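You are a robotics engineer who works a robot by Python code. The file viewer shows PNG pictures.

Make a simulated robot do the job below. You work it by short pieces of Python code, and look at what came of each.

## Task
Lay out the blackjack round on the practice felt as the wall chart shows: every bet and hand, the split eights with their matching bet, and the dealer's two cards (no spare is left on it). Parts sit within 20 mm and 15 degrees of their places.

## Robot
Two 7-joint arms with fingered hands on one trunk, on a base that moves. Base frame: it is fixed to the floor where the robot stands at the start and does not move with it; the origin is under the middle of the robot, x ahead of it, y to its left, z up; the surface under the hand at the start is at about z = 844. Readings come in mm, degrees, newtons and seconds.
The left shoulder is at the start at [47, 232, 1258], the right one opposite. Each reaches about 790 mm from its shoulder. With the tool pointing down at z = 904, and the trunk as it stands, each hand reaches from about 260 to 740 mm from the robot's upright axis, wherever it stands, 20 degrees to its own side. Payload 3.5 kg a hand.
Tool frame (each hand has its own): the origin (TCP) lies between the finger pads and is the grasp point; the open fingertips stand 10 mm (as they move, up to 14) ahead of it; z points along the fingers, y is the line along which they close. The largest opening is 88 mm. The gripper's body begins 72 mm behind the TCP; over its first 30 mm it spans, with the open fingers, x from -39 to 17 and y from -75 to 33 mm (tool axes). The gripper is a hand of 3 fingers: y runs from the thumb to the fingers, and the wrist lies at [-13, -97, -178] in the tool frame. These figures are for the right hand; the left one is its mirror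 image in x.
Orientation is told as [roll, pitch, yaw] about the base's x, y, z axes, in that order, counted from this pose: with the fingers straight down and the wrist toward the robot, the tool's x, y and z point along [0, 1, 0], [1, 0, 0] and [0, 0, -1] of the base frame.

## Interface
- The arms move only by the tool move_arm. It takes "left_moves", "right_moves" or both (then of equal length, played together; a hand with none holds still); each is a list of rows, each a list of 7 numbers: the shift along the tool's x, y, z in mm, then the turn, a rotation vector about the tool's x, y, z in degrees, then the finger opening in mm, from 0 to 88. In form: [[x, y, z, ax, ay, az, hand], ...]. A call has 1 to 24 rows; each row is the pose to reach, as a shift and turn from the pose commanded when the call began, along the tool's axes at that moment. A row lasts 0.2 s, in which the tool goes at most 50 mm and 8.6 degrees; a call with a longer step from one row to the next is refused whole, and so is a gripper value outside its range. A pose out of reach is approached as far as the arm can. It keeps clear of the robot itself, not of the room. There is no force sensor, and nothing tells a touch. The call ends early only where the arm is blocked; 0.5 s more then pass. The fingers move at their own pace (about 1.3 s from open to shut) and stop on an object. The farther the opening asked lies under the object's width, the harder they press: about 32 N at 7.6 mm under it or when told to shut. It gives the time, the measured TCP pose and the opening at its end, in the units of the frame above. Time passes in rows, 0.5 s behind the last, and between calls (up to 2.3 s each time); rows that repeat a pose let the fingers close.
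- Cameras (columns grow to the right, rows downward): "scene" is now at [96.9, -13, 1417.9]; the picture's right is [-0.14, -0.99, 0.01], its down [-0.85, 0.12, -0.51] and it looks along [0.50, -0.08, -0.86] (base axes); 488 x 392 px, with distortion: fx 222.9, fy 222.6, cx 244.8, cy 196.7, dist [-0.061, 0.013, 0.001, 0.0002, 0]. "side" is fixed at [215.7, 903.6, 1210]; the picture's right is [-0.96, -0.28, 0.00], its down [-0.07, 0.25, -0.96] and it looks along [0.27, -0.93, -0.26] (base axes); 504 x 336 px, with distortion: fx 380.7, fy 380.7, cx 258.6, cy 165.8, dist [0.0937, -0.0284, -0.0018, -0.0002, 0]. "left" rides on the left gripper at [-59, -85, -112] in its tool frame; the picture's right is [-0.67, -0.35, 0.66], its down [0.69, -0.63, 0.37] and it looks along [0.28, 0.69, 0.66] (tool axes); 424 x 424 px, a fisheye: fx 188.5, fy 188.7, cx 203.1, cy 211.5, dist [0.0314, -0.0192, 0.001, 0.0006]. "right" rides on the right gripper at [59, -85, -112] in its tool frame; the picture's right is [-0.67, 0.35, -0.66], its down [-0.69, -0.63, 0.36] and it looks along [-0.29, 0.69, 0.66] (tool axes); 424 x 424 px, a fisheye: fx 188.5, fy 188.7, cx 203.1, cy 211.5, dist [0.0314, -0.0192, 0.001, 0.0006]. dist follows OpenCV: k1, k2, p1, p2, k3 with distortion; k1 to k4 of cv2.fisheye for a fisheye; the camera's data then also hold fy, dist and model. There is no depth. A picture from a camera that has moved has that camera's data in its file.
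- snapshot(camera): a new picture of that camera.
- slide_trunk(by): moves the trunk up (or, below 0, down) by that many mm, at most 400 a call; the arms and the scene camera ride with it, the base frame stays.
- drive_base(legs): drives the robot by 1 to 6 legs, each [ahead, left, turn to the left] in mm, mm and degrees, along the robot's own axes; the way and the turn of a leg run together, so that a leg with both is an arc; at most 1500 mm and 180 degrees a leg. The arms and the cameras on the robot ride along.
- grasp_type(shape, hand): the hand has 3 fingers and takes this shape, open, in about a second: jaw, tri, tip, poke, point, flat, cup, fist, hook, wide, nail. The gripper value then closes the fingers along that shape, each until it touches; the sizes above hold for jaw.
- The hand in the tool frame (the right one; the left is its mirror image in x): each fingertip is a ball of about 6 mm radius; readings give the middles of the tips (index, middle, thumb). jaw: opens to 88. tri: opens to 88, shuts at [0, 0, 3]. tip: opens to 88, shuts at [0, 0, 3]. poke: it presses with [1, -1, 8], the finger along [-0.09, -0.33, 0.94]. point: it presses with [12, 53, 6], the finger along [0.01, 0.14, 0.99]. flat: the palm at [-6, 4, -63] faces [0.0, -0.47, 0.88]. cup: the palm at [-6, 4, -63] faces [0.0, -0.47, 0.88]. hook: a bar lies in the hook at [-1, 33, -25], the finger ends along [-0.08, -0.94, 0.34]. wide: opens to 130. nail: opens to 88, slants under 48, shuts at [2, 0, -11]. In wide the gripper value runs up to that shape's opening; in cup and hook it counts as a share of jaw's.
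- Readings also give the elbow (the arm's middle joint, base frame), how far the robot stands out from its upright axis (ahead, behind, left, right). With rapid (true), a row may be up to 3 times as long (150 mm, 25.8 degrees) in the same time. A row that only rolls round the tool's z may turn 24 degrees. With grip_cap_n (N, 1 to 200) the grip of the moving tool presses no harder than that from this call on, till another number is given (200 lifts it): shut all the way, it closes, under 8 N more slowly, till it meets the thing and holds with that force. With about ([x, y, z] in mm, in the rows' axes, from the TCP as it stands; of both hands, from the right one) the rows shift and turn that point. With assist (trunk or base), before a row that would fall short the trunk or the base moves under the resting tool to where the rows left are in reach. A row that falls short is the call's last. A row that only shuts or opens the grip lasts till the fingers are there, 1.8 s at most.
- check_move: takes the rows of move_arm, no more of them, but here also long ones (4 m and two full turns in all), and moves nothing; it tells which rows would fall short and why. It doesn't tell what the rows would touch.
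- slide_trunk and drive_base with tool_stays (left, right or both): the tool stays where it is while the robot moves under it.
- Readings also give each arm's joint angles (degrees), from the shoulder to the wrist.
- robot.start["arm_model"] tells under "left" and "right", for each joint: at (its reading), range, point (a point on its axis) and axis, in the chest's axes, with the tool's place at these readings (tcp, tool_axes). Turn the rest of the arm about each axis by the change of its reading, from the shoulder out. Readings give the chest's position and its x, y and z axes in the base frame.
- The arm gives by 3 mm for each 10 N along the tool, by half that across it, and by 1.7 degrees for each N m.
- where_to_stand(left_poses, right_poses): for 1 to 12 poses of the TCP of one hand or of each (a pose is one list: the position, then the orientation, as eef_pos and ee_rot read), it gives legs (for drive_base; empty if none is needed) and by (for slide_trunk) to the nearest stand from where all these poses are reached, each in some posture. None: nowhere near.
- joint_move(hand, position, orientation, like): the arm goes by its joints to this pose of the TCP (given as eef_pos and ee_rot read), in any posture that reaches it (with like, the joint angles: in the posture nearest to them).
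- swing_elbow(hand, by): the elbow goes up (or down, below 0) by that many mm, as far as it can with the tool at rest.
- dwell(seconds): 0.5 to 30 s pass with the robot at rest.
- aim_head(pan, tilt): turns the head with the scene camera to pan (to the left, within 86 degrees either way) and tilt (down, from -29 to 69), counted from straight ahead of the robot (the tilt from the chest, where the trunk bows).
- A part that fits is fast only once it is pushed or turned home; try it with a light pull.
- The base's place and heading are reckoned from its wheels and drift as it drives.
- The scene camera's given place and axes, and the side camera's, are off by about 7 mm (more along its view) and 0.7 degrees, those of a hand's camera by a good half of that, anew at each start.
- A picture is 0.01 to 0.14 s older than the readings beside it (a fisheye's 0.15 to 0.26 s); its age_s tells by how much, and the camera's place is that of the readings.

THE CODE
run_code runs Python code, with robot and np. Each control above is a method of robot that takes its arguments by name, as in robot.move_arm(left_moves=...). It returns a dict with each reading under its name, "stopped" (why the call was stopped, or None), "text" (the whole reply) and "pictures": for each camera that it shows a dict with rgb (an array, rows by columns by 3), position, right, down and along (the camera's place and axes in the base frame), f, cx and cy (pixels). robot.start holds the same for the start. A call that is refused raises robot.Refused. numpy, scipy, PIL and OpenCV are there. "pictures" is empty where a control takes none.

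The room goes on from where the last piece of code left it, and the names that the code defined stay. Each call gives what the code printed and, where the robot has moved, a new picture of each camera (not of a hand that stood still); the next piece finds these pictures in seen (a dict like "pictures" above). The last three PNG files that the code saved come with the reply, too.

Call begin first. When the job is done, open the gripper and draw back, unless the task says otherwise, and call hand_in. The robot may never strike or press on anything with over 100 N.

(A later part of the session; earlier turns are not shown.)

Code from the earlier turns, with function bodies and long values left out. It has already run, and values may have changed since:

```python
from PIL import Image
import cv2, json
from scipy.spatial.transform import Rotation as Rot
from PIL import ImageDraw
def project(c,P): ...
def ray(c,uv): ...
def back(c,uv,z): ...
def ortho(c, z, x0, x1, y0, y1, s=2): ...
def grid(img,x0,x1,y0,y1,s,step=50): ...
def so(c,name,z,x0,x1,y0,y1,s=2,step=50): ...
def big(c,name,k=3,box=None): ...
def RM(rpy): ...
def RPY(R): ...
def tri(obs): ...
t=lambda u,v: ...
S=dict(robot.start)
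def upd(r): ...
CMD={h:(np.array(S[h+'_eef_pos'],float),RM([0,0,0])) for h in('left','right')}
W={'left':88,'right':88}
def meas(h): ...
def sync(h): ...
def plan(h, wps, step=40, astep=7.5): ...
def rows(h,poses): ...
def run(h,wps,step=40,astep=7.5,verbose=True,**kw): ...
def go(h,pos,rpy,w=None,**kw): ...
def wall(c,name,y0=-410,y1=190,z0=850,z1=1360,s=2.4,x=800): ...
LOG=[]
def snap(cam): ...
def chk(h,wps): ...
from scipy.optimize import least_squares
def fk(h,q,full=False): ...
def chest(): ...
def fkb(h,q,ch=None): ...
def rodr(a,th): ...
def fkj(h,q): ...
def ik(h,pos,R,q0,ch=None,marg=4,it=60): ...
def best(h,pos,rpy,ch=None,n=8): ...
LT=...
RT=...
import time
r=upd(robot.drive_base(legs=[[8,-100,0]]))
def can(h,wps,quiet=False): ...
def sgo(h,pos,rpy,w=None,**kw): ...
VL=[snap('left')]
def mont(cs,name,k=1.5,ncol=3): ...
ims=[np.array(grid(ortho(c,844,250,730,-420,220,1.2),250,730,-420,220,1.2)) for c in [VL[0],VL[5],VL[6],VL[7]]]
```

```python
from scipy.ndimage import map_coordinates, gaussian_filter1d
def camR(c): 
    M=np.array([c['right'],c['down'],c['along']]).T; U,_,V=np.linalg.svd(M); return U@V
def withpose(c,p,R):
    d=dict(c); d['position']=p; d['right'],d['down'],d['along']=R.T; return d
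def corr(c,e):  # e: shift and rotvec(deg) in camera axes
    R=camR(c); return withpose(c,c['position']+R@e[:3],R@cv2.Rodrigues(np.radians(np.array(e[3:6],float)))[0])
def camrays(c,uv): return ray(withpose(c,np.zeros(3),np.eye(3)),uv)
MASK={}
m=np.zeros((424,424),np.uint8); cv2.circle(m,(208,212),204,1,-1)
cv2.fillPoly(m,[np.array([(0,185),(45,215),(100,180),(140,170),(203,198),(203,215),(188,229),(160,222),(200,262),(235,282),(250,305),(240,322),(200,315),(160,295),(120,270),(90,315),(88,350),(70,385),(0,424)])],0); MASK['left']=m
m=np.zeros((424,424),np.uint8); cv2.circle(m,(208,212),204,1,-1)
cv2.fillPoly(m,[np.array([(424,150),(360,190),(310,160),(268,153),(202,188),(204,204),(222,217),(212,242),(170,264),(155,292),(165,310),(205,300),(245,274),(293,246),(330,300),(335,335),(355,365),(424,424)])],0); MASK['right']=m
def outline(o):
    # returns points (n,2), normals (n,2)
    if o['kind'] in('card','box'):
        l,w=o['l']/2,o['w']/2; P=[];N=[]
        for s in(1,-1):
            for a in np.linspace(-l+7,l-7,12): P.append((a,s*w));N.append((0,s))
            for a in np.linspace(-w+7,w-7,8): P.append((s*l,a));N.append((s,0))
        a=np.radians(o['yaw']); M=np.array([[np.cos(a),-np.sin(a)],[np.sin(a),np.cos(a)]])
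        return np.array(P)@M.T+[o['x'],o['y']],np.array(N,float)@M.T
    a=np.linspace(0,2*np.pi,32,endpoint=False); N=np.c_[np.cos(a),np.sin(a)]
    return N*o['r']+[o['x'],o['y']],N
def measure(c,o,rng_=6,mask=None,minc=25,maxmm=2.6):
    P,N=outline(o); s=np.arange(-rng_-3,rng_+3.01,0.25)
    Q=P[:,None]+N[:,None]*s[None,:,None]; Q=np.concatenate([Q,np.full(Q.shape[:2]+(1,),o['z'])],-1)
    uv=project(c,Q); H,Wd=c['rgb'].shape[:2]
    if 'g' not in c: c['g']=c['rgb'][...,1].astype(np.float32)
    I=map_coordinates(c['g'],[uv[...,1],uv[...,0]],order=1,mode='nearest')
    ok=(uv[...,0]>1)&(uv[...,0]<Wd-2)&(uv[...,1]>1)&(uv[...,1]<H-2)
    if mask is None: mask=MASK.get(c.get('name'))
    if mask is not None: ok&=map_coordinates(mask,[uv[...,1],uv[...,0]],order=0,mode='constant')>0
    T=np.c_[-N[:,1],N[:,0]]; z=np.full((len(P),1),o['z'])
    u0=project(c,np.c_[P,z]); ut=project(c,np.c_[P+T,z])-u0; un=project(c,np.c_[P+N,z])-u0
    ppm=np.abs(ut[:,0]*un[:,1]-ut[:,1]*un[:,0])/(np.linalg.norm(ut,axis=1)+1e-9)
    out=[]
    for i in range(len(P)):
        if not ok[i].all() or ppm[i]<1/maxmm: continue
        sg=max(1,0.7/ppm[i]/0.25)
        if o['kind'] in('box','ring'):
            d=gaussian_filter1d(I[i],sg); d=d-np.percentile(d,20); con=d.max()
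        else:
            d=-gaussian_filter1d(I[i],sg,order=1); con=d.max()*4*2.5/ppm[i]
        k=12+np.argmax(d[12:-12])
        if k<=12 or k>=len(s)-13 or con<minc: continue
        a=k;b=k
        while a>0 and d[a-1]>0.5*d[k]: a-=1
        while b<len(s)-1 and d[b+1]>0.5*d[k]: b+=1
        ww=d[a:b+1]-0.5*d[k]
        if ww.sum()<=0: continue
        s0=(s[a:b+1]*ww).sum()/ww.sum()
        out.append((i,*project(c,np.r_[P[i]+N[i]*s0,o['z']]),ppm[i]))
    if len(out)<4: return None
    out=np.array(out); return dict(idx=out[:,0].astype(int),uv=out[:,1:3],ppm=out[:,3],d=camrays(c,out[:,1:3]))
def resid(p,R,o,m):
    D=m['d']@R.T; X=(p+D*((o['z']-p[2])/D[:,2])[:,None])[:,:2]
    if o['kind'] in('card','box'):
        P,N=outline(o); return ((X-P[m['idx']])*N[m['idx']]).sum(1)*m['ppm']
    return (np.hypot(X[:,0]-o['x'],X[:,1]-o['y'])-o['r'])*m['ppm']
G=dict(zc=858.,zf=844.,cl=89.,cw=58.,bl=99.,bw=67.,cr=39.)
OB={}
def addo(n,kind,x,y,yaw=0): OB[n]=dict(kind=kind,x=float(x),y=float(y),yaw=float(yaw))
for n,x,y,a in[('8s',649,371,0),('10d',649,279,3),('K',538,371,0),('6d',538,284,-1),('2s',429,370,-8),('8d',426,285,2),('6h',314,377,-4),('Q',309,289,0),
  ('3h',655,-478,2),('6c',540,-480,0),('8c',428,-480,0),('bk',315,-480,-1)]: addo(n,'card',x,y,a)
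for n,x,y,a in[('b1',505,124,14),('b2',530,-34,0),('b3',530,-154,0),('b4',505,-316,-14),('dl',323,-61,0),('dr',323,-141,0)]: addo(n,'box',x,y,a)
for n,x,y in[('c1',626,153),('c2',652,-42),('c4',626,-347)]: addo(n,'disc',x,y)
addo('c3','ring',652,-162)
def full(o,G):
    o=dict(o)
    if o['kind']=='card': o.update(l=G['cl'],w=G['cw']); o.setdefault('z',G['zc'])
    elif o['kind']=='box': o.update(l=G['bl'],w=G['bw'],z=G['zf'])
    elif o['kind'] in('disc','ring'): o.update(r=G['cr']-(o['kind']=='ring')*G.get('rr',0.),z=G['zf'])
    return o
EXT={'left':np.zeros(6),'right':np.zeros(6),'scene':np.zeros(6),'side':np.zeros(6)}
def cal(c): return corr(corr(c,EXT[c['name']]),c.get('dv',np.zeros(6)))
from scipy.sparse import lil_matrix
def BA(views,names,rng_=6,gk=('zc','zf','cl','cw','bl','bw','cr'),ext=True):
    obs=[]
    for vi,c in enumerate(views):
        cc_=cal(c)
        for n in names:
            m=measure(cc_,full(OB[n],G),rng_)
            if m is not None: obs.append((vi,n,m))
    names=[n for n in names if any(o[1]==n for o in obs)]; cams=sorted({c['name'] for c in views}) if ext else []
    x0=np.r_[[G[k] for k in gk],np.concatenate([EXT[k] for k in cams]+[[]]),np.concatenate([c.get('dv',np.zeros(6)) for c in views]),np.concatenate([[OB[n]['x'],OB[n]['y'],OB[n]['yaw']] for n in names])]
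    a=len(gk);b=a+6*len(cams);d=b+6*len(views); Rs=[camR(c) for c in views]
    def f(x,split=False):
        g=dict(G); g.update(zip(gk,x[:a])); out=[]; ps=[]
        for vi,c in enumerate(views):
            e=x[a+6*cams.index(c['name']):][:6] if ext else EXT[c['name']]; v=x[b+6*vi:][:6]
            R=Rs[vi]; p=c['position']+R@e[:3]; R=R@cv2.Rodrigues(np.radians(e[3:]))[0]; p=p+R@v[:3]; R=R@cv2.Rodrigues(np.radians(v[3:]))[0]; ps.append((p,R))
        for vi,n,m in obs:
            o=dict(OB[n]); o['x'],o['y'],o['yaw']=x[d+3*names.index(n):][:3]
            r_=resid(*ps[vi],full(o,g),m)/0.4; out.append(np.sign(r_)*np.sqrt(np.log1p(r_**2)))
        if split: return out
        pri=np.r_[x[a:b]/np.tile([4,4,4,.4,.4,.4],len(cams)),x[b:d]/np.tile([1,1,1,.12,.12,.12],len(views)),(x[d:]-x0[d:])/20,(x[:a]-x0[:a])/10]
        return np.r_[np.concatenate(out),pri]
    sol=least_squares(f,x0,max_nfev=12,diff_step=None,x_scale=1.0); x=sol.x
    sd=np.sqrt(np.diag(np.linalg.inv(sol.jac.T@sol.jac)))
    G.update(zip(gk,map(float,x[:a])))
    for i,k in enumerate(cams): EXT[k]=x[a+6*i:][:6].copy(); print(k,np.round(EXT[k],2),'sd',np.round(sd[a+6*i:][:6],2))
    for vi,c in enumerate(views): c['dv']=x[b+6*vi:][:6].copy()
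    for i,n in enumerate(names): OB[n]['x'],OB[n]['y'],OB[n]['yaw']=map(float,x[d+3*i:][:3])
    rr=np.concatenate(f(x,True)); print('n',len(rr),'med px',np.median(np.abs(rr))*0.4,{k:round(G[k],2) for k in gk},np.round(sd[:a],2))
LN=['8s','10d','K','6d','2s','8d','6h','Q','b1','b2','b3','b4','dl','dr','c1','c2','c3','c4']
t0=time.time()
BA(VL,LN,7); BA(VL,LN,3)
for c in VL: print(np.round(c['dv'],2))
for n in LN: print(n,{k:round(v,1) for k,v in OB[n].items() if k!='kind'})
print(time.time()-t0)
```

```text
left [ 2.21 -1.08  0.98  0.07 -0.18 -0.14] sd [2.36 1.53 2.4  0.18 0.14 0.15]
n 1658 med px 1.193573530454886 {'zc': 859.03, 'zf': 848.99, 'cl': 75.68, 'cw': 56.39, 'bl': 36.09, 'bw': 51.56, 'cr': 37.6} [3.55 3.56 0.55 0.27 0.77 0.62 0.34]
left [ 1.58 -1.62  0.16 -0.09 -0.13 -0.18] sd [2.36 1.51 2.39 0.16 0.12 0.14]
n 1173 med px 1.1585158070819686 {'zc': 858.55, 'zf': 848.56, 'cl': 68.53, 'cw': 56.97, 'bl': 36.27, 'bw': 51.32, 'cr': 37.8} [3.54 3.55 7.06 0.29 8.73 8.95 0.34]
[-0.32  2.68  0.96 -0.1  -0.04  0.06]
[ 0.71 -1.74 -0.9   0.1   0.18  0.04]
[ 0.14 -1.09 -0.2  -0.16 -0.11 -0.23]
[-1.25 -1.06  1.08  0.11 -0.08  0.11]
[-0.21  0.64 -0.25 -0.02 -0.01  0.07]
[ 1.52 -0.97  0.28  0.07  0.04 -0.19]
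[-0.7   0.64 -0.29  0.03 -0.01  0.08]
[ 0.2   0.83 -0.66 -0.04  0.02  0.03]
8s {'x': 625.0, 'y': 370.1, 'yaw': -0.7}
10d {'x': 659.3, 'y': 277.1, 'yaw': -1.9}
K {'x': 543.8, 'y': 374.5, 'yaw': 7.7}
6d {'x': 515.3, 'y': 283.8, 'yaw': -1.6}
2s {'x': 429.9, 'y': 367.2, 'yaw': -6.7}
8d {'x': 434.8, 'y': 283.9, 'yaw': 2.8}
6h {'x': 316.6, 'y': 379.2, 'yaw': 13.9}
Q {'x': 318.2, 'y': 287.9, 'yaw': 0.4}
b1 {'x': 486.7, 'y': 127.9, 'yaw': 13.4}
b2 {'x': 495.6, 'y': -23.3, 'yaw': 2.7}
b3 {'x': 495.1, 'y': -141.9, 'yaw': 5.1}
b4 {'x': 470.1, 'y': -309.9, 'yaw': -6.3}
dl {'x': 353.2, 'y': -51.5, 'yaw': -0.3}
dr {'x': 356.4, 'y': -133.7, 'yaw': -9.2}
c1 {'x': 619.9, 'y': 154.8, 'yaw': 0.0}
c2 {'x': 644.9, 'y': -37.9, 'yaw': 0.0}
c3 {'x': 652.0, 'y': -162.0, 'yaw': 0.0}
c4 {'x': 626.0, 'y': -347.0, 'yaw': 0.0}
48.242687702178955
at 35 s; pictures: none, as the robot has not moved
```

```python
def reset():
    G.update(zc=858.,zf=844.,cl=89.,cw=58.,bl=99.,bw=67.,cr=39.,rr=0.)
    for n,x,y,a in[('8s',649,371,0),('10d',649,279,3),('K',538,371,0),('6d',538,284,-1),('2s',429,370,-8),('8d',426,285,2),('6h',314,377,-4),('Q',309,289,0),
      ('3h',655,-478,2),('6c',540,-480,0),('8c',428,-480,0),('bk',315,-480,-1)]: addo(n,'card',x,y,a)
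    for n,x,y,a in[('b1',505,124,14),('b2',530,-34,0),('b3',530,-154,0),('b4',505,-316,-14),('dl',323,-61,0),('dr',323,-141,0)]: addo(n,'box',x,y,a)
    for n,x,y in[('c1',626,153),('c2',652,-42),('c4',626,-347)]: addo(n,'disc',x,y)
    addo('c3','ring',652,-162)
    EXT['left']=np.zeros(6)
    for c in VL: c.pop('dv',None)
reset()
def rv(e): return cv2.Rodrigues(np.radians(np.array(e,float)))[0]
def BA(views,names,rng_=6,gk=('zc','zf','cl','cw','bl','bw','cr','rr'),ext=True,free=None,okeys=('x','y','yaw'),sv=(1,.12),verbose=True,iters=6):
    free=names if free is None else free
    obs=[]
    for vi,c in enumerate(views):
        cc_=cal(c)
        for n in names:
            m=measure(cc_,full(OB[n],G),rng_,mask=c.get('mask'))
            if m is not None: obs.append((vi,n,m))
    free=[n for n in free if any(o[1]==n for o in obs)]; cams=sorted({c['name'] for c in views}) if ext else []
    ok_={n:(okeys[n] if isinstance(okeys,dict) else okeys) for n in free}
    x=[G[k] for k in gk]; mu=list(x); sg=[10]*len(gk); ic={}; iv={}; io={}
    for k in cams: ic[k]=len(x); x+=list(EXT[k]); mu+=[0]*6; sg+=[4,4,4,.4,.4,.4] if k in('left','right') else [8,8,8,.8,.8,.8]
    for vi,c in enumerate(views): iv[vi]=len(x); x+=list(c.get('dv',np.zeros(6))); mu+=[0]*6; sg+=[sv[0]]*3+[sv[1]]*3
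    for n in free: io[n]=len(x); v=[full(OB[n],G)[k] for k in ok_[n]]; x+=v; mu+=v; sg+=[20]*len(v)
    x=np.array(x,float);mu=np.array(mu,float);sg=np.array(sg,float); Rs=[camR(c) for c in views]
    def one(x,vi,n,m):
        c=views[vi]; g=dict(G); g.update(zip(gk,x[:len(gk)]))
        e=x[ic[c['name']]:][:6] if ext else EXT[c['name']]; v=x[iv[vi]:][:6]
        R=Rs[vi]; p=c['position']+R@e[:3]; R=R@rv(e[3:]); p=p+R@v[:3]; R=R@rv(v[3:])
        o=dict(OB[n])
        if n in io: o.update(zip(ok_[n],x[io[n]:]))
        return resid(p,R,full(o,g),m)
    for it in range(iters):
        H=np.diag(1/sg**2); b=(x-mu)/sg**2; sc=max(0.35,3*0.5**it); allr=[]
        for vi,n,m in obs:
            idx=list(range(len(gk)))+(list(range(ic[views[vi]['name']],ic[views[vi]['name']]+6)) if ext else [])+list(range(iv[vi],iv[vi]+6))+(list(range(io[n],io[n]+len(ok_[n]))) if n in io else [])
            r0=one(x,vi,n,m); J=[]
            for j in idx:
                xx=x.copy(); xx[j]+=0.01; J.append((one(xx,vi,n,m)-r0)/0.01)
            J=np.array(J).T; w=1/(1+(r0/sc)**2)/0.4**2
            H[np.ix_(idx,idx)]+=J.T@(J*w[:,None]); b[idx]+=J.T@(w*r0); allr.append(r0)
        x=x-np.linalg.solve(H,b)
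    sd=np.sqrt(np.diag(np.linalg.inv(H)))
    G.update(zip(gk,map(float,x[:len(gk)])))
    for k in cams:
        EXT[k]=x[ic[k]:][:6].copy()
        if verbose: print(k,np.round(EXT[k],2),'sd',np.round(sd[ic[k]:][:6],2))
    for vi,c in enumerate(views): c['dv']=x[iv[vi]:][:6].copy()
    for n in free: OB[n].update(zip(ok_[n],map(float,x[io[n]:])))
    rr=np.concatenate(allr)
    if verbose: print('n',len(rr),'med px',round(np.median(np.abs(rr)),3),{k:round(G[k],2) for k in gk},np.round(sd[:len(gk)],2))
    return obs
def show(ns):
    for n in ns: print(n,{k:round(v,1) for k,v in OB[n].items() if k!='kind'})
t0=time.time()
BA(VL,LN,7); BA(VL,LN,3)
for c in VL: print(np.round(c['dv'],2))
show(LN)
print(time.time()-t0)
```

```text
left [ 2.64 -0.03  1.13  0.22 -0.4  -0.47] sd [2.37 1.57 2.41 0.19 0.16 0.17]
n 1658 med px 31.668 {'zc': 862.88, 'zf': 849.38, 'cl': 67.61, 'cw': 52.82, 'bl': 52.09, 'bw': 47.6, 'cr': 37.29, 'rr': 0.0} [ 3.59  3.57  0.58  0.37  1.33  0.7   0.39 10.  ]
left [ 0.63 -0.58  0.78  0.49  0.08  0.12] sd [2.37 1.58 2.42 0.19 0.15 0.16]
n 968 med px 25.765 {'zc': 862.86, 'zf': 849.04, 'cl': 48.21, 'cw': 50.78, 'bl': 52.02, 'bw': 47.11, 'cr': 37.42, 'rr': 0.0} [ 3.61  3.57  0.69  0.48  8.95  8.75  0.4  10.  ]
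[-0.33  2.23  0.51 -0.07  0.07  0.21]
[ 0.7  -1.14 -0.7   0.13  0.09 -0.01]
[-0.22 -1.09 -0.42 -0.03 -0.09 -0.19]
[-1.97 -1.58  1.52  0.06 -0.1   0.03]
[ 0.18  0.55 -0.89 -0.05 -0.01 -0.01]
[ 2.54 -0.31 -0.42  0.04  0.09 -0.1 ]
[-0.19 -0.2   0.26  0.01 -0.03  0.03]
[-0.67  1.52  0.18 -0.05 -0.01  0.05]
8s {'x': 626.8, 'y': 370.0, 'yaw': 16.1}
10d {'x': 663.8, 'y': 272.6, 'yaw': -2.0}
K {'x': 551.9, 'y': 372.9, 'yaw': 4.8}
6d {'x': 509.9, 'y': 286.5, 'yaw': -2.2}
2s {'x': 452.6, 'y': 368.5, 'yaw': -1.3}
8d {'x': 431.4, 'y': 287.2, 'yaw': 2.7}
6h {'x': 331.7, 'y': 375.3, 'yaw': 6.0}
Q {'x': 329.6, 'y': 291.8, 'yaw': 0.2}
b1 {'x': 494.2, 'y': 130.1, 'yaw': 13.1}
b2 {'x': 500.7, 'y': -23.2, 'yaw': 2.1}
b3 {'x': 499.1, 'y': -141.6, 'yaw': 4.4}
b4 {'x': 480.7, 'y': -318.0, 'yaw': 4.7}
dl {'x': 340.8, 'y': -49.3, 'yaw': -0.9}
dr {'x': 345.9, 'y': -137.4, 'yaw': -9.7}
c1 {'x': 619.0, 'y': 151.7, 'yaw': 0.0}
c2 {'x': 645.7, 'y': -41.0, 'yaw': 0.0}
c3 {'x': 652.0, 'y': -162.0, 'yaw': 0.0}
c4 {'x': 626.0, 'y': -347.0, 'yaw': 0.0}
8.599169969558716
at 35 s; pictures: none, as the robot has not moved
```

```python
def ray(c,uv):
    uv=np.array(uv,float).reshape(-1,2); x=(uv[:,0]-c['cx'])/c['f']; y=(uv[:,1]-c['cy'])/c['fy']; d=c['dist']
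    if c['model']=='fisheye':
        td=np.hypot(x,y)+1e-12; th=td.copy()
        for _ in range(12): th=td/(1+d[0]*th**2+d[1]*th**4+d[2]*th**6+d[3]*th**8)
        n=np.c_[np.sin(th)*x/td,np.sin(th)*y/td,np.cos(th)]
    else:
        a,b=x.copy(),y.copy()
        for _ in range(25):
            r2=a*a+b*b; k=1+d[0]*r2+d[1]*r2**2+d[4]*r2**3
            a,b=(x-2*d[2]*a*b-d[3]*(r2+2*a*a))/k,(y-d[2]*(r2+2*b*b)-2*d[3]*a*b)/k
        n=np.c_[a,b,np.ones_like(a)]
    D=n@np.array([c['right'],c['down'],c['along']]); return D/np.linalg.norm(D,axis=1,keepdims=True)
print(project(VL[0],back(VL[0],[(400,250),(250,380)],850)))
reset()
BA(VL,LN,7); BA(VL,LN,3)
for c in VL: print(np.round(c['dv'],2))
show(LN)
```

```text
[[399.9982784  249.98625129]
 [249.98880663 379.98380406]]
left [ 1.97 -2.31  0.79 -0.38 -0.11 -0.09] sd [2.34 1.42 2.36 0.12 0.08 0.11]
n 1658 med px 0.066 {'zc': 857.21, 'zf': 846.09, 'cl': 89.53, 'cw': 57.69, 'bl': 96.73, 'bw': 64.25, 'cr': 38.24, 'rr': 0.0} [ 3.52  3.52  0.29  0.18  0.31  0.22  0.14 10.  ]
left [ 1.88 -2.43  0.73 -0.39 -0.1  -0.1 ] sd [2.34 1.42 2.36 0.11 0.08 0.11]
n 1745 med px 0.066 {'zc': 857.38, 'zf': 846.3, 'cl': 89.51, 'cw': 57.68, 'bl': 96.7, 'bw': 64.21, 'cr': 38.23, 'rr': 0.0} [ 3.52  3.52  0.28  0.18  0.31  0.22  0.13 10.  ]
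[-0.6   2.77  0.42  0.    0.02  0.04]
[-0.1  -2.43 -1.1   0.02  0.25  0.19]
[-0.24 -1.26 -1.38 -0.29 -0.14 -0.2 ]
[-1.1   0.08  0.88  0.23 -0.01 -0.01]
[ 0.21  0.55 -0.03 -0.14  0.01  0.26]
[ 2.23 -0.2  -0.14  0.19 -0.13 -0.35]
[-0.82  0.23  0.48  0.03  0.    0.03]
[ 0.54  0.12  0.9  -0.06 -0.02  0.03]
8s {'x': 647.3, 'y': 370.6, 'yaw': -0.7}
10d {'x': 647.4, 'y': 278.6, 'yaw': 3.7}
K {'x': 535.8, 'y': 370.5, 'yaw': -0.2}
6d {'x': 535.9, 'y': 283.6, 'yaw': -1.0}
2s {'x': 426.1, 'y': 367.6, 'yaw': -8.8}
8d {'x': 424.2, 'y': 283.4, 'yaw': 3.0}
6h {'x': 312.9, 'y': 377.0, 'yaw': -5.4}
Q {'x': 307.5, 'y': 287.7, 'yaw': 0.3}
b1 {'x': 502.1, 'y': 124.4, 'yaw': 14.1}
b2 {'x': 527.1, 'y': -31.5, 'yaw': 0.1}
b3 {'x': 527.3, 'y': -150.7, 'yaw': 0.1}
b4 {'x': 502.6, 'y': -315.4, 'yaw': -13.7}
dl {'x': 323.9, 'y': -59.7, 'yaw': 0.1}
dr {'x': 324.3, 'y': -139.2, 'yaw': 0.1}
c1 {'x': 621.4, 'y': 154.4, 'yaw': 0.0}
c2 {'x': 646.3, 'y': -39.2, 'yaw': 0.0}
c3 {'x': 652.0, 'y': -162.0, 'yaw': 0.0}
c4 {'x': 626.0, 'y': -347.0, 'yaw': 0.0}
at 35 s; pictures: none, as the robot has not moved
```

```python
def hold(h,w,n=1,**kw):
    p,R=CMD[h]; return run(h,[(p,R,w)]*n,verbose=False,**kw)
FV=[]
for w in(72,64,57,50,44,39,30):
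    hold('left',w); print(w,S['left_width'],S['left_fingertips'],S['left_eef_pos'],S['time_s']); FV.append(snap('left'))
hold('left',57)
cs=snap('side'); cc=snap('scene'); big(cc,'a.png',6,(120,0,300,140))
mont([c['rgb'][150:340,100:290] for c in FV],'b.png',2.5,4)
```

```text
72 71.0 [[-4.6, 41.1, 4.8], [8.9, 41.7, 3.4], [-0.4, -41.0, 2.9]] [500.8, -79.3, 931.7] 35.8
64 61.9 [[-5.2, 37.1, 3.0], [8.8, 38.1, 3.7], [0.7, -35.5, 3.1]] [500.9, -79.3, 931.7] 36.7
57 57.1 [[-5.8, 33.9, 2.8], [8.4, 35.1, 2.5], [-0.7, -33.7, 2.8]] [500.9, -79.3, 931.7] 37.5
50 50.1 [[-5.6, 31.4, 3.8], [8.8, 30.4, 2.7], [-0.4, -30.8, 2.5]] [500.9, -79.3, 931.7] 38.4
44 43.1 [[-4.6, 27.9, 2.2], [9.2, 28.7, 3.6], [0.0, -28.1, 1.8]] [500.9, -79.3, 931.7] 39.3
39 35.8 [[-4.8, 22.3, 3.0], [9.0, 25.0, 2.3], [-0.9, -19.6, 2.0]] [500.9, -79.3, 931.7] 40.0
30 28.2 [[-4.4, 19.8, 2.4], [9.1, 21.5, 2.4], [0.2, -19.9, 1.7]] [500.9, -79.3, 931.7] 41.0
at 42 s; pictures: scene, left, side, a.png, b.png
```

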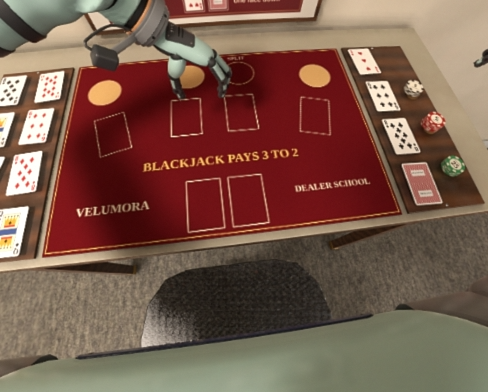

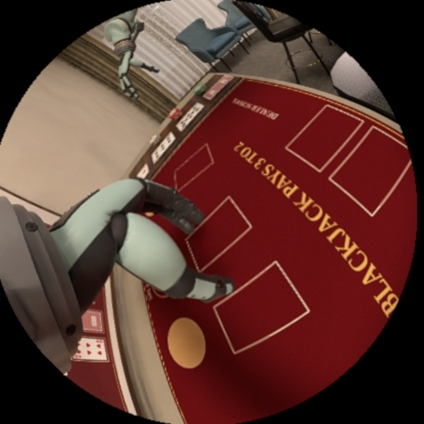

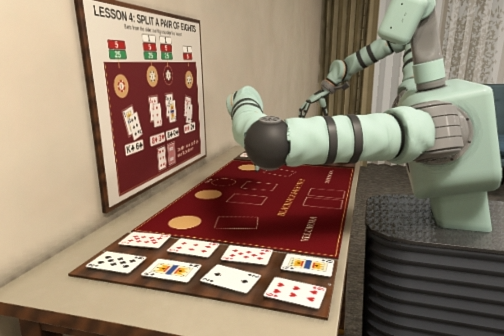

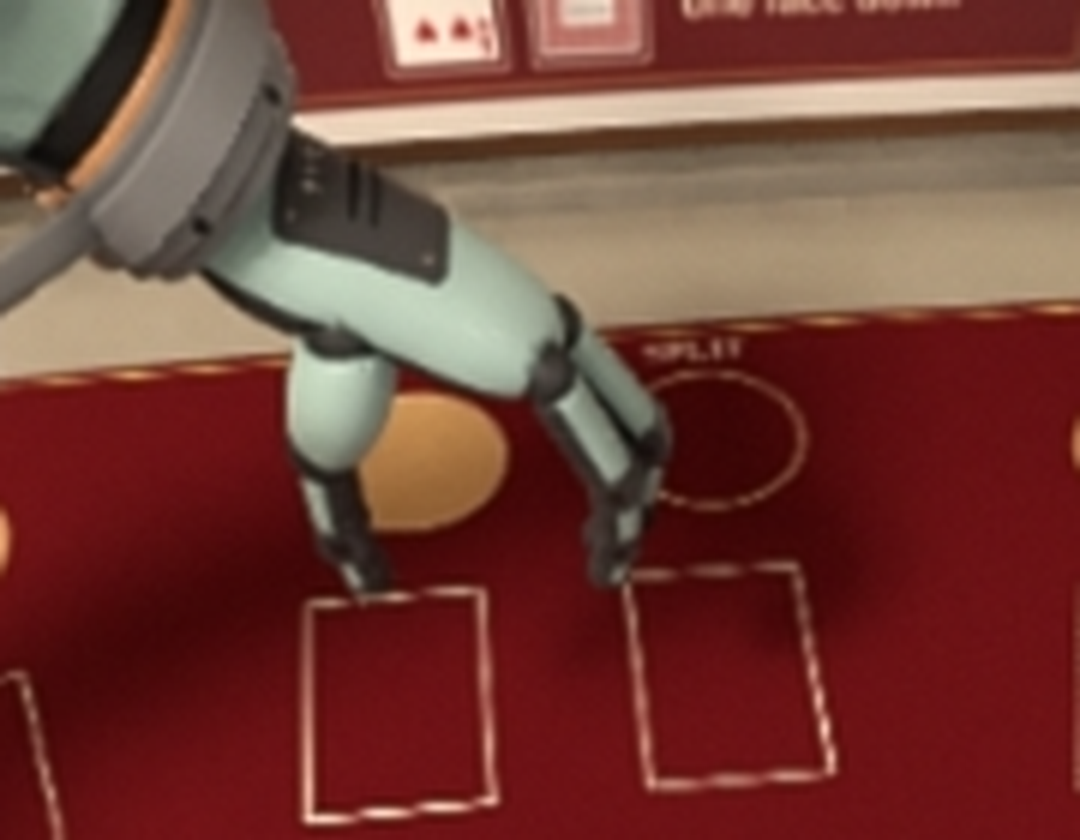

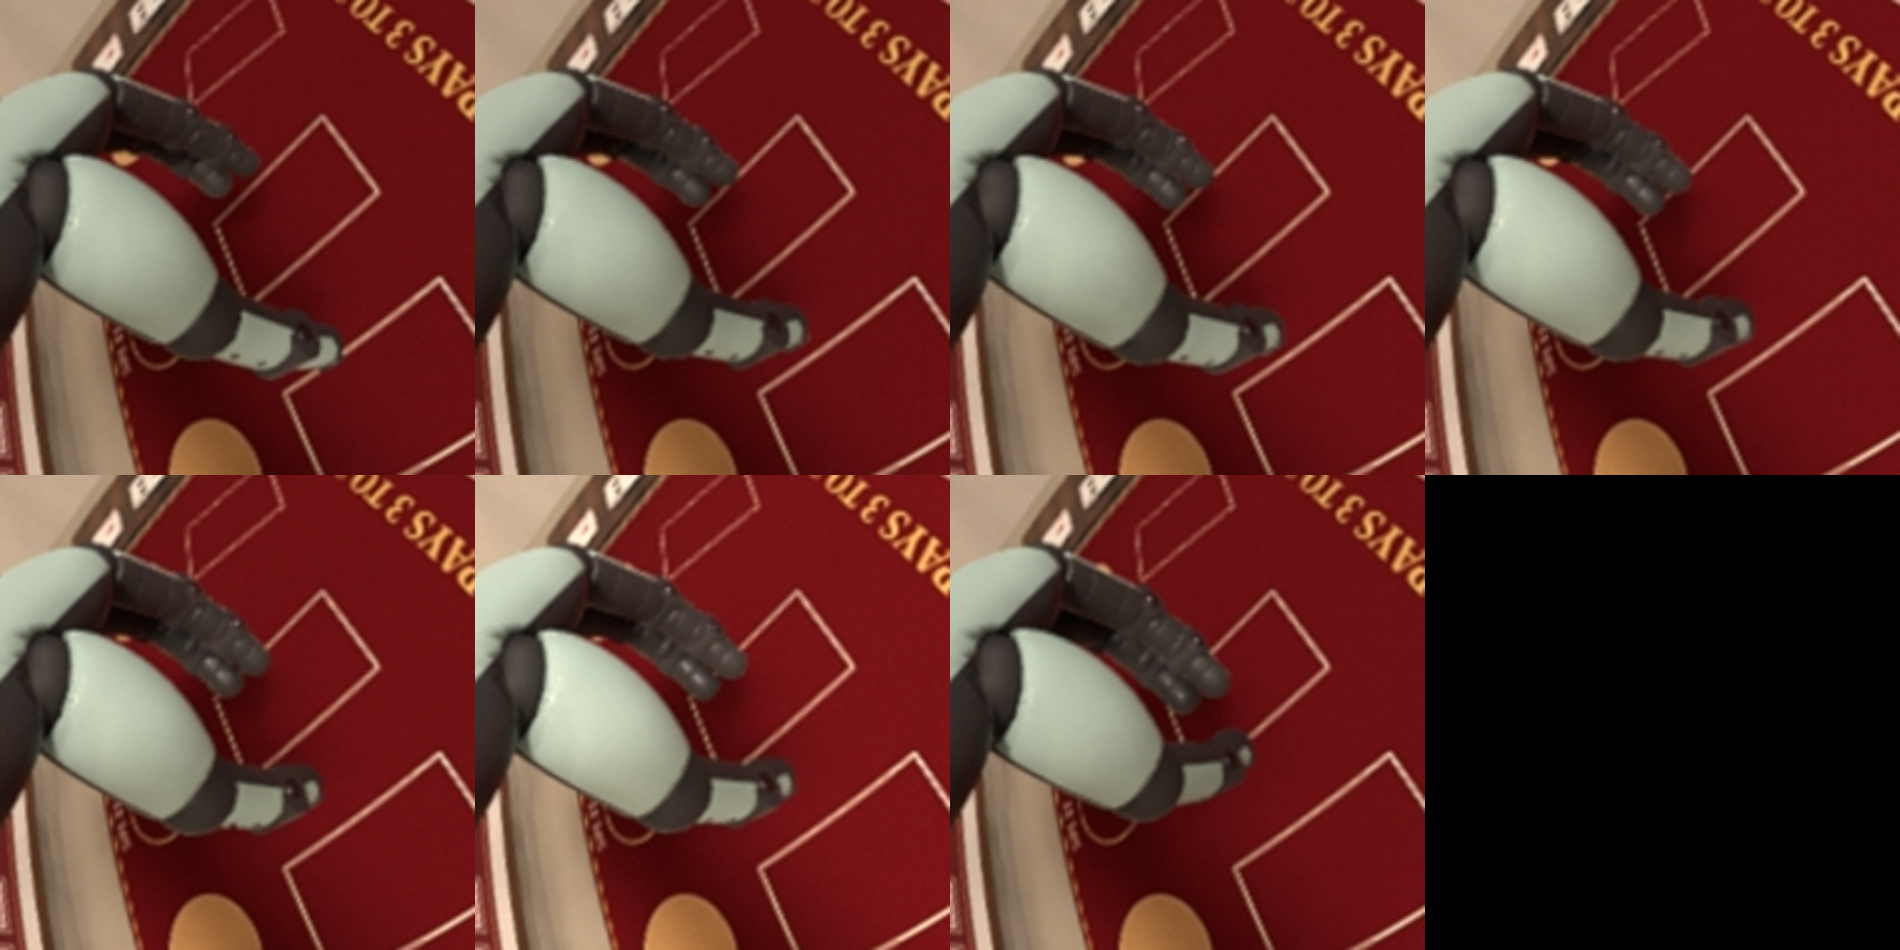

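```python
MASK0={k:v.copy() for k,v in MASK.items()}
cv2.fillPoly(MASK['left'],[np.array([(160,200),(203,198),(213,225),(215,262),(240,280),(250,305),(200,315),(160,260)])],0)
cv2.fillPoly(MASK['right'],[np.array([(250,190),(202,188),(192,215),(190,250),(165,268),(155,292),(205,305),(250,250)])],0)
TC={}
def toolcam(h):
    A=[];B=[]
    for c in LOG:
        if c['name']==h:
            p=np.array(c['S'][h+'_eef_pos']);R=RM(c['S'][h+'_ee_rot']); A.append(R.T@(c['position']-p)); B.append(R.T@camR(c))
    TC[h]=(np.mean(A,0),Rot.from_matrix(B).mean().as_matrix()); return TC[h]
print(toolcam('left'))
def vtool(c):
    h=c['name']; k=corr(cal(c),np.zeros(6)); R=camR(k); e=EXT[h]
    R0_=R@rv(e[3:]).T; p0=k['position']-R0_@e[:3]
    Rt=R0_@TC[h][1].T; return p0-Rt@TC[h][0],Rt
def loc(h,names,rng_=5,sv=(1.5,.2),c=None):
    c=c or snap(h); 
    o=BA([c],names,rng_,gk=(),ext=False,free=[],sv=sv,verbose=False); o=BA([c],names,2.5,gk=(),ext=False,free=[],sv=sv,verbose=False)
    p,R=vtool(c); c['nobs']=sum(len(m['idx']) for _,_,m in o); return p,R,c
FN=['b1','b2','b3','b4','dl','dr','c1','c2']
TT=[]
for z in(880,864,860,858,856,854.5,853,851.5):
    go('left',[470,-100,z],[0,0,-90],57,verbose=False,step=20)
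    p,R,c=loc('left',FN); TT.append(c)
    print(z,S['left_eef_pos'],S['left_ee_rot'],'vis',np.round(p,1),np.round(RPY(R),2),c['nobs'],[f[2] for f in S['left_fingertips']])
go('left',[470,-100,880],[0,0,-90],57)
```

```text
(array([ -58.09480411,  -85.29281847, -112.31276793]), array([[-0.66978601,  0.68577599,  0.28477707],
       [-0.34936178, -0.62944191,  0.69408157],
       [ 0.6552351 ,  0.3653959 ,  0.66117531]]))
880 [471.5, -97.0, 881.2] [0.1, 0.1, -89.8] vis [471.8 -95.3 881.6] [  0.11  -0.16 -89.83] 131 [2.9, 3.3, 2.3]
864 [470.2, -97.0, 865.5] [0.1, 0.0, -89.8] vis [470.7 -95.5 868.4] [ 3.000e-02 -2.000e-01 -8.982e+01] 128 [2.9, 3.3, 2.3]
860 [471.7, -98.4, 861.6] [0.1, 0.0, -89.8] vis [470.2 -95.5 864.1] [ 7.000e-02 -1.900e-01 -8.984e+01] 127 [2.9, 3.3, 2.3]
858 [471.6, -96.4, 858.1] [0.1, 0.0, -89.8] vis [470.4 -96.2 859.8] [ 8.000e-02 -2.100e-01 -8.983e+01] 125 [2.9, 3.3, 2.3]
856 [471.1, -97.0, 856.4] [0.1, 0.0, -89.8] vis [471.  -96.5 857.4] [ 8.000e-02 -2.200e-01 -8.983e+01] 125 [2.9, 3.3, 2.3]
854.5 [472.0, -97.0, 854.9] [0.1, 0.0, -89.8] vis [471.3 -96.1 856.5] [ 8.000e-02 -2.100e-01 -8.984e+01] 124 [2.9, 3.3, 2.3]
853 [471.3, -98.4, 854.2] [0.1, 0.0, -89.8] vis [471.5 -96.1 854.2] [ 7.000e-02 -2.600e-01 -8.984e+01] 125 [2.9, 2.8, 2.3]
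851.5 [471.4, -98.4, 853.7] [0.0, -0.3, -89.8] vis [470.8 -96.1 853.9] [  0.12  -0.4  -89.82] 124 [2.9, 2.8, 2.3]
left at [469.6, -96.7, 881.1] [0.1, 0.0, -89.8] w 55.2 err [-0.4  3.3  1.1] t 48.0
at 48 s; pictures: scene, left, side
```

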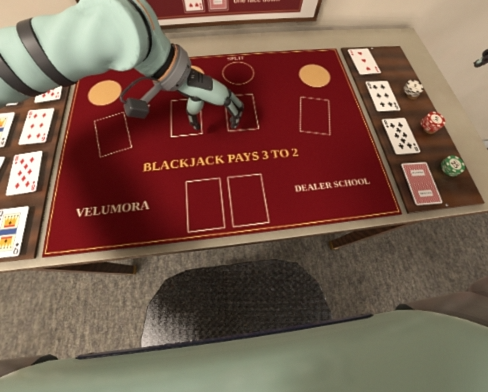

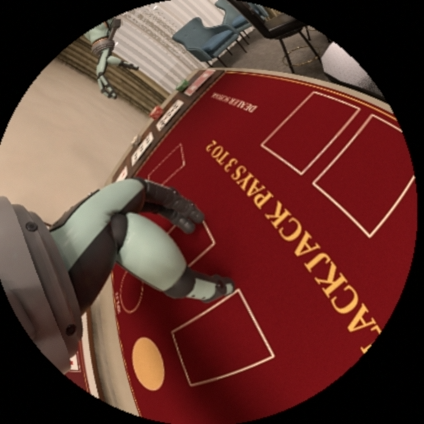

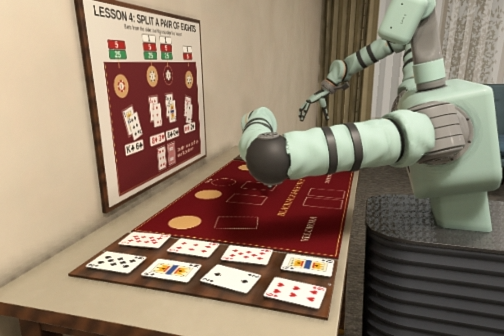

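```python
np.set_printoptions(suppress=True)
def settle(h,n=2): hold(h,W[h],n)
def vloc(h,names,fix=True,gain=1.0):
    settle(h); p,R,c=loc(h,names)
    e=p-CMD[h][0]; er=Rot.from_matrix(R@CMD[h][1].T).as_rotvec(degrees=True)
    print('  vis',np.round(p,1),np.round(RPY(R),2),'d',np.round(e,1),np.round(er,1),'n',c['nobs'],'read',S[h+'_eef_pos'],'w',S[h+'_width'])
    if fix and c['nobs']>30 and np.linalg.norm(e)<12:
        CMD[h]=(CMD[h][0]+gain*e,Rot.from_rotvec(er*gain,degrees=True).as_matrix()@CMD[h][1])
    return p,R,c
LC=['8s','10d','K','6d','2s','8d','6h','Q']
vloc('left',FN)
o=OB['8d']; yw=-90+o['yaw']
go('left',[470,-100,920],[0,0,-90],70,verbose=False)
sgo('left',[o['x'],o['y'],920],[0,0,yw],70)
go('left',[o['x'],o['y'],878],[0,0,yw],70,step=15)
vloc('left',LC+FN)
go('left',[o['x'],o['y'],859],[0,0,yw],70,step=7)
p,R,c=vloc('left',LC+FN); big(c,'a.png',4,(110,130,360,380)); cs=snap('side'); big(cs,'b.png',6,(170,200,340,300))
```

```text
vis [470.  -94.9 880.4] [  0.08  -0.18 -89.83] d [0.  5.1 0.4] [-0.2 -0.1  0.2] n 130 read [470.0, -96.7, 880.9] w 55.2
left at [425.3, 281.1, 920.8] [-0.1, 0.2, -86.9] w 69.3 err [ 1.1 -2.3  0.8] t 52.8
   q [28.1, 103.6, -18.3, 102.8, 163.2, -86.1, -53.5] elbow [150.8, 429.4, 1133.1]
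left at [426.0, 281.1, 879.0] [-0.1, 0.2, -86.9] w 69.3 err [ 1.8 -2.3  1. ] t 53.7
  vis [424.3 280.9 879.5] [ -0.09   0.16 -87.12] d [ 0.2 -2.5  1.5] [ 0.2  0.1 -0.2] n 221 read [425.9, 281.1, 879.1] w 69.3
left at [426.2, 283.9, 857.8] [0.2, -0.4, -87.0] w 69.3 err [ 2.   0.5 -1.2] t 55.2
  vis [424.4 282.8 858.3] [  0.18  -0.51 -87.1 ] d [ 0.2 -0.6 -0.7] [-0.5 -0.2 -0.1] n 205 read [426.1, 283.8, 857.9] w 69.3
at 56 s; pictures: scene, left, side, a.png, b.png
```

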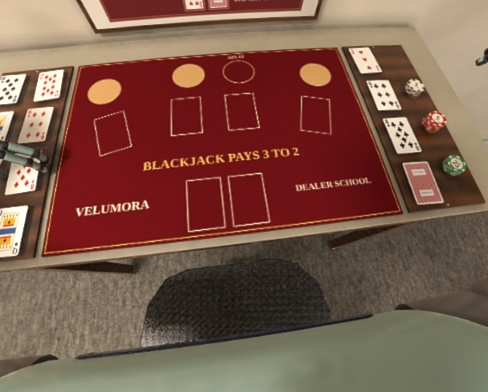

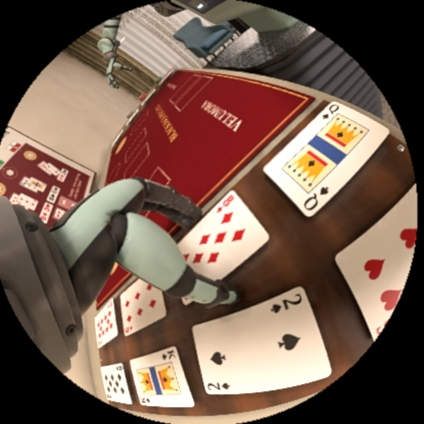

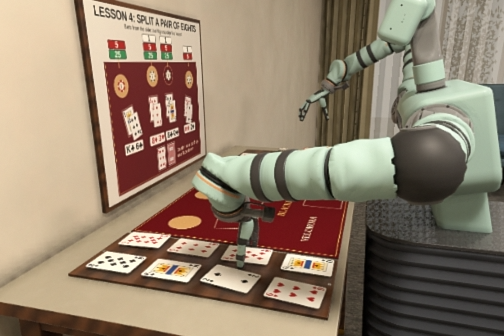

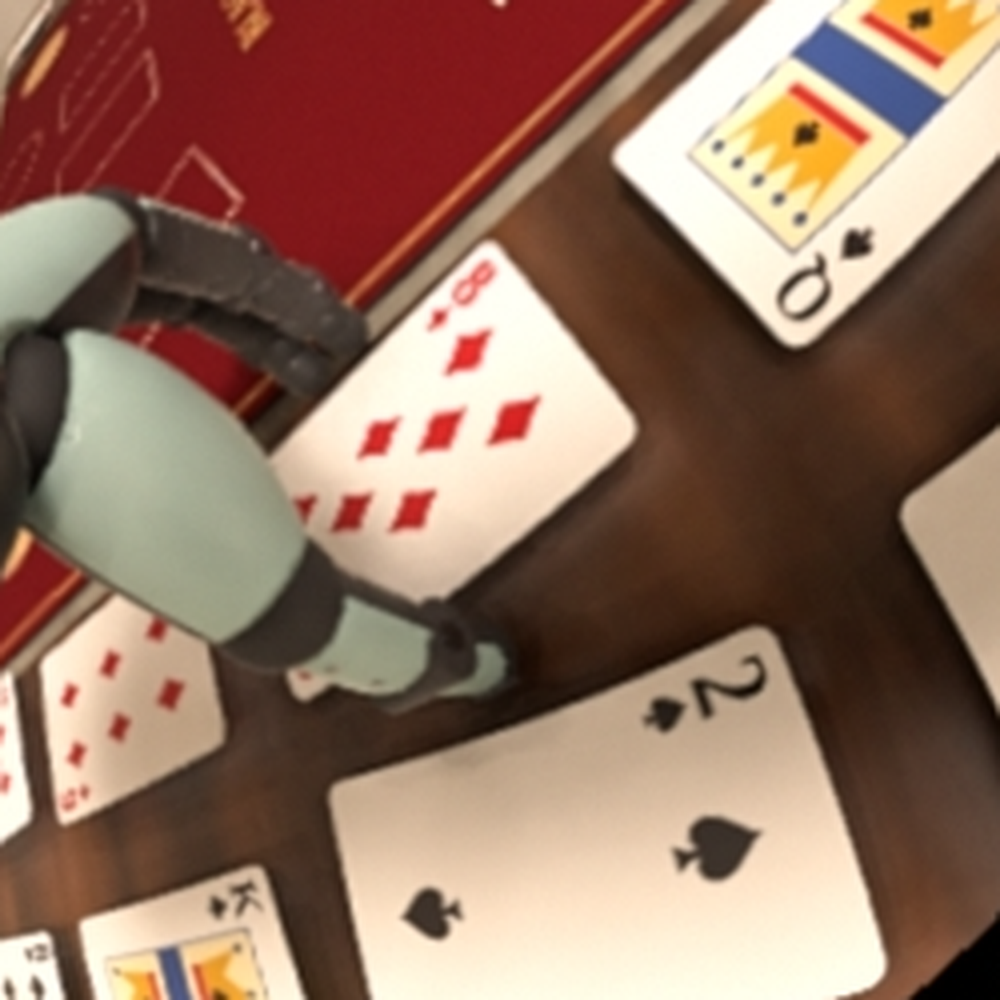

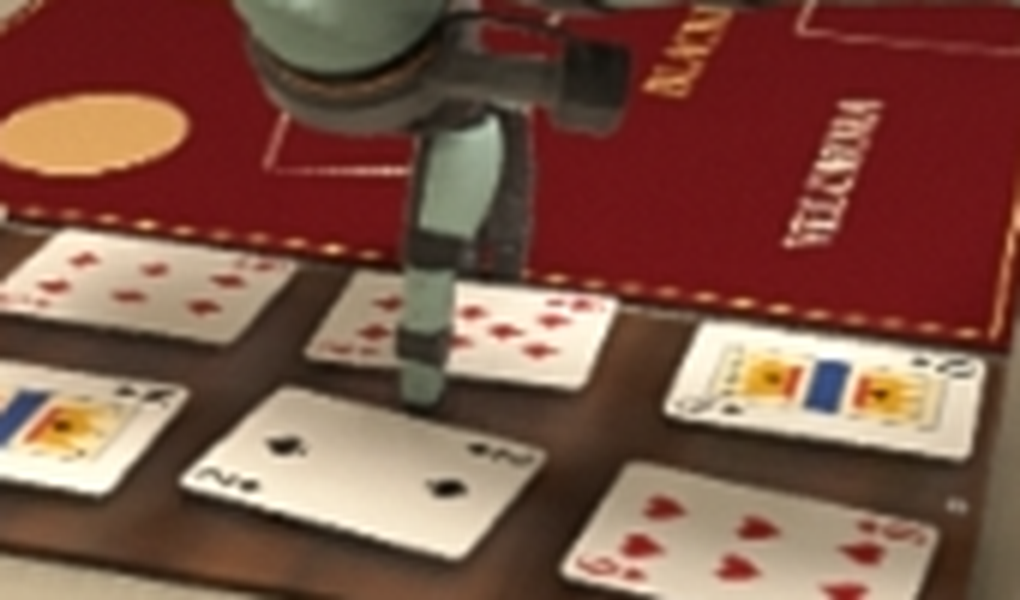

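```python
hold('left',48,3,grip_cap_n=4); print(S['left_width'],S['left_fingertips'],S['time_s']); c1=snap('left')
p,R=CMD['left']; run('left',[(p+[0,0,24],R,48,8)]); settle('left'); print(S['left_width'],S['left_fingertips']); c2=snap('left')
mont([c['rgb'][130:380,110:360] for c in(c1,c2)],'a.png',3.5,2); cs=snap('side'); big(cs,'b.png',6,(170,200,340,300))
```

```text
43.9 [[-4.7, 28.2, 2.5], [8.6, 29.4, 2.9], [-0.3, -27.2, 3.0]] 57.6
left at [425.4, 281.8, 881.5] [0.2, -0.4, -87.0] w 46.7 err [ 1.  -1.  -0.8] t 58.7
46.7 [[-4.7, 29.0, 2.8], [9.0, 30.0, 2.8], [0.4, -29.9, 3.5]]
at 59 s; pictures: scene, left, side, a.png, b.png
```

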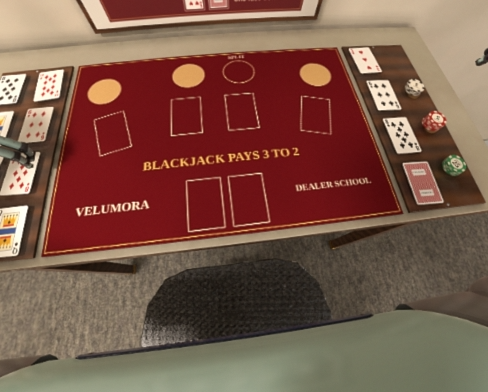

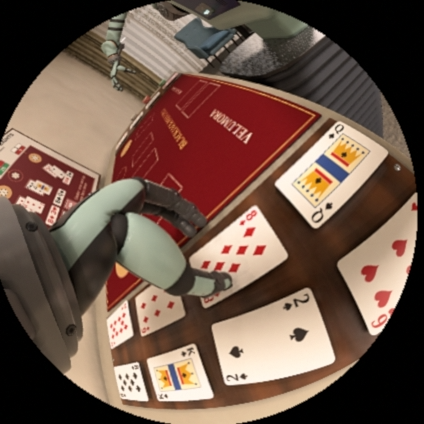

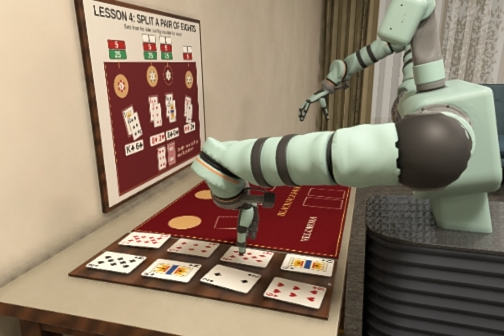

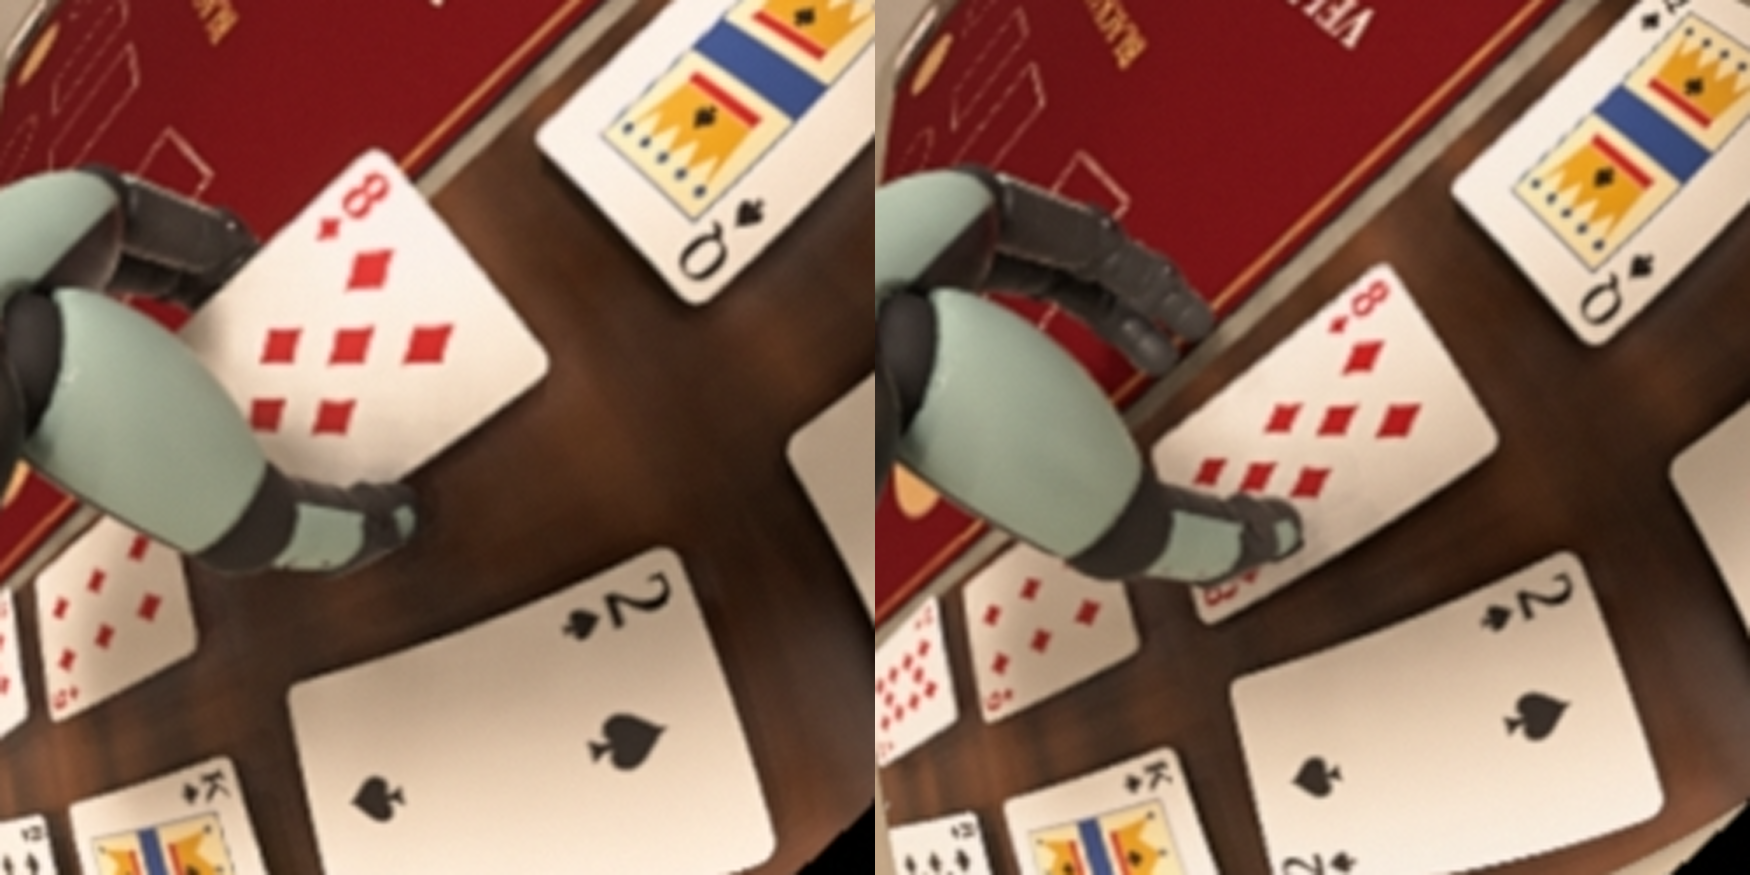

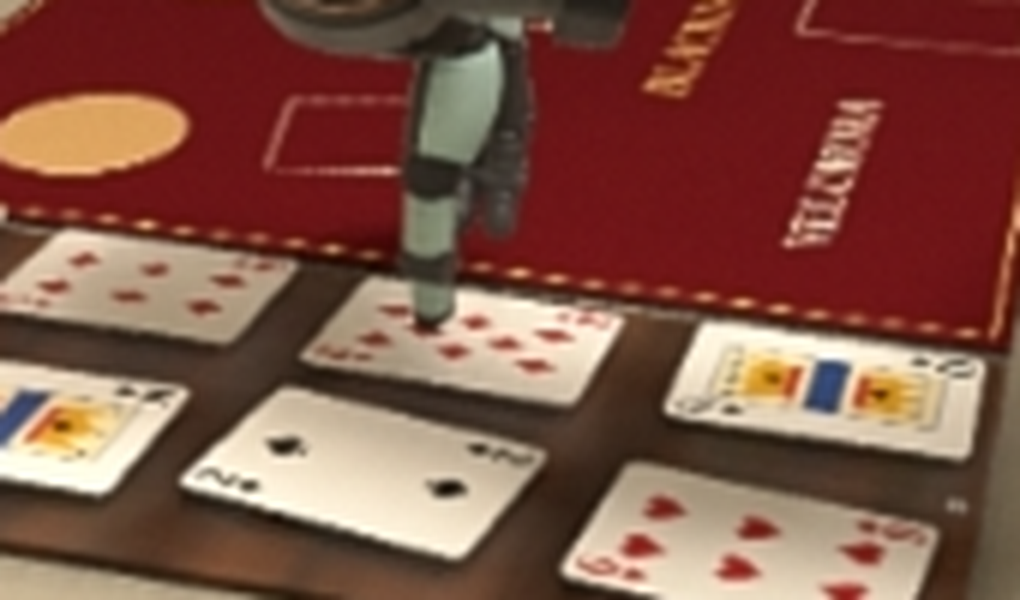

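```python
def overlay(c,box,k=6,tips=None,extra=None):
    h=c['name']; kc=cal(c); p,R=vtool(c)
    im=Image.fromarray(c['rgb']).crop(box); im=im.resize((im.width*k,im.height*k),Image.BICUBIC); d=ImageDraw.Draw(im)
    f=lambda uv:[tuple(q) for q in ((np.array(uv)-box[:2]+.5)*k)]
    for tp in (tips or c['S'][h+'_fingertips']):
        X=p+R@np.array(tp); v=X-kc['position']; v/=np.linalg.norm(v); a=np.cross(v,[0,0,1]); a/=np.linalg.norm(a); b=np.cross(v,a)
        th=np.linspace(0,2*np.pi,40); d.line(f(project(kc,X+6*(np.outer(np.cos(th),a)+np.outer(np.sin(th),b)))),fill=(0,255,255))
    for P in extra or []: d.line(f(project(kc,P)),fill=(0,255,0))
    return np.array(im)
def brighten(a,g=0.6): return (255*(a/255.)**g).astype(np.uint8)
pre=[c for c in LOG if c['name']=='left'][-3]
print(pre['S']['left_fingertips'])
ims=[brighten(overlay(c,(150,180,260,320),7)) for c in (pre,c2)]
Image.fromarray(np.hstack(ims)).save('a.png')
ims=[brighten(overlay(c,(150,180,260,320),7)) for c in (TT[-1],VL[1])]
Image.fromarray(np.hstack(ims)).save('b.png')
```

```text
[[-5.5, 41.0, 3.1], [8.5, 40.9, 2.8], [0.2, -42.0, 1.6]]
at 59 s; pictures: a.png, b.png
```

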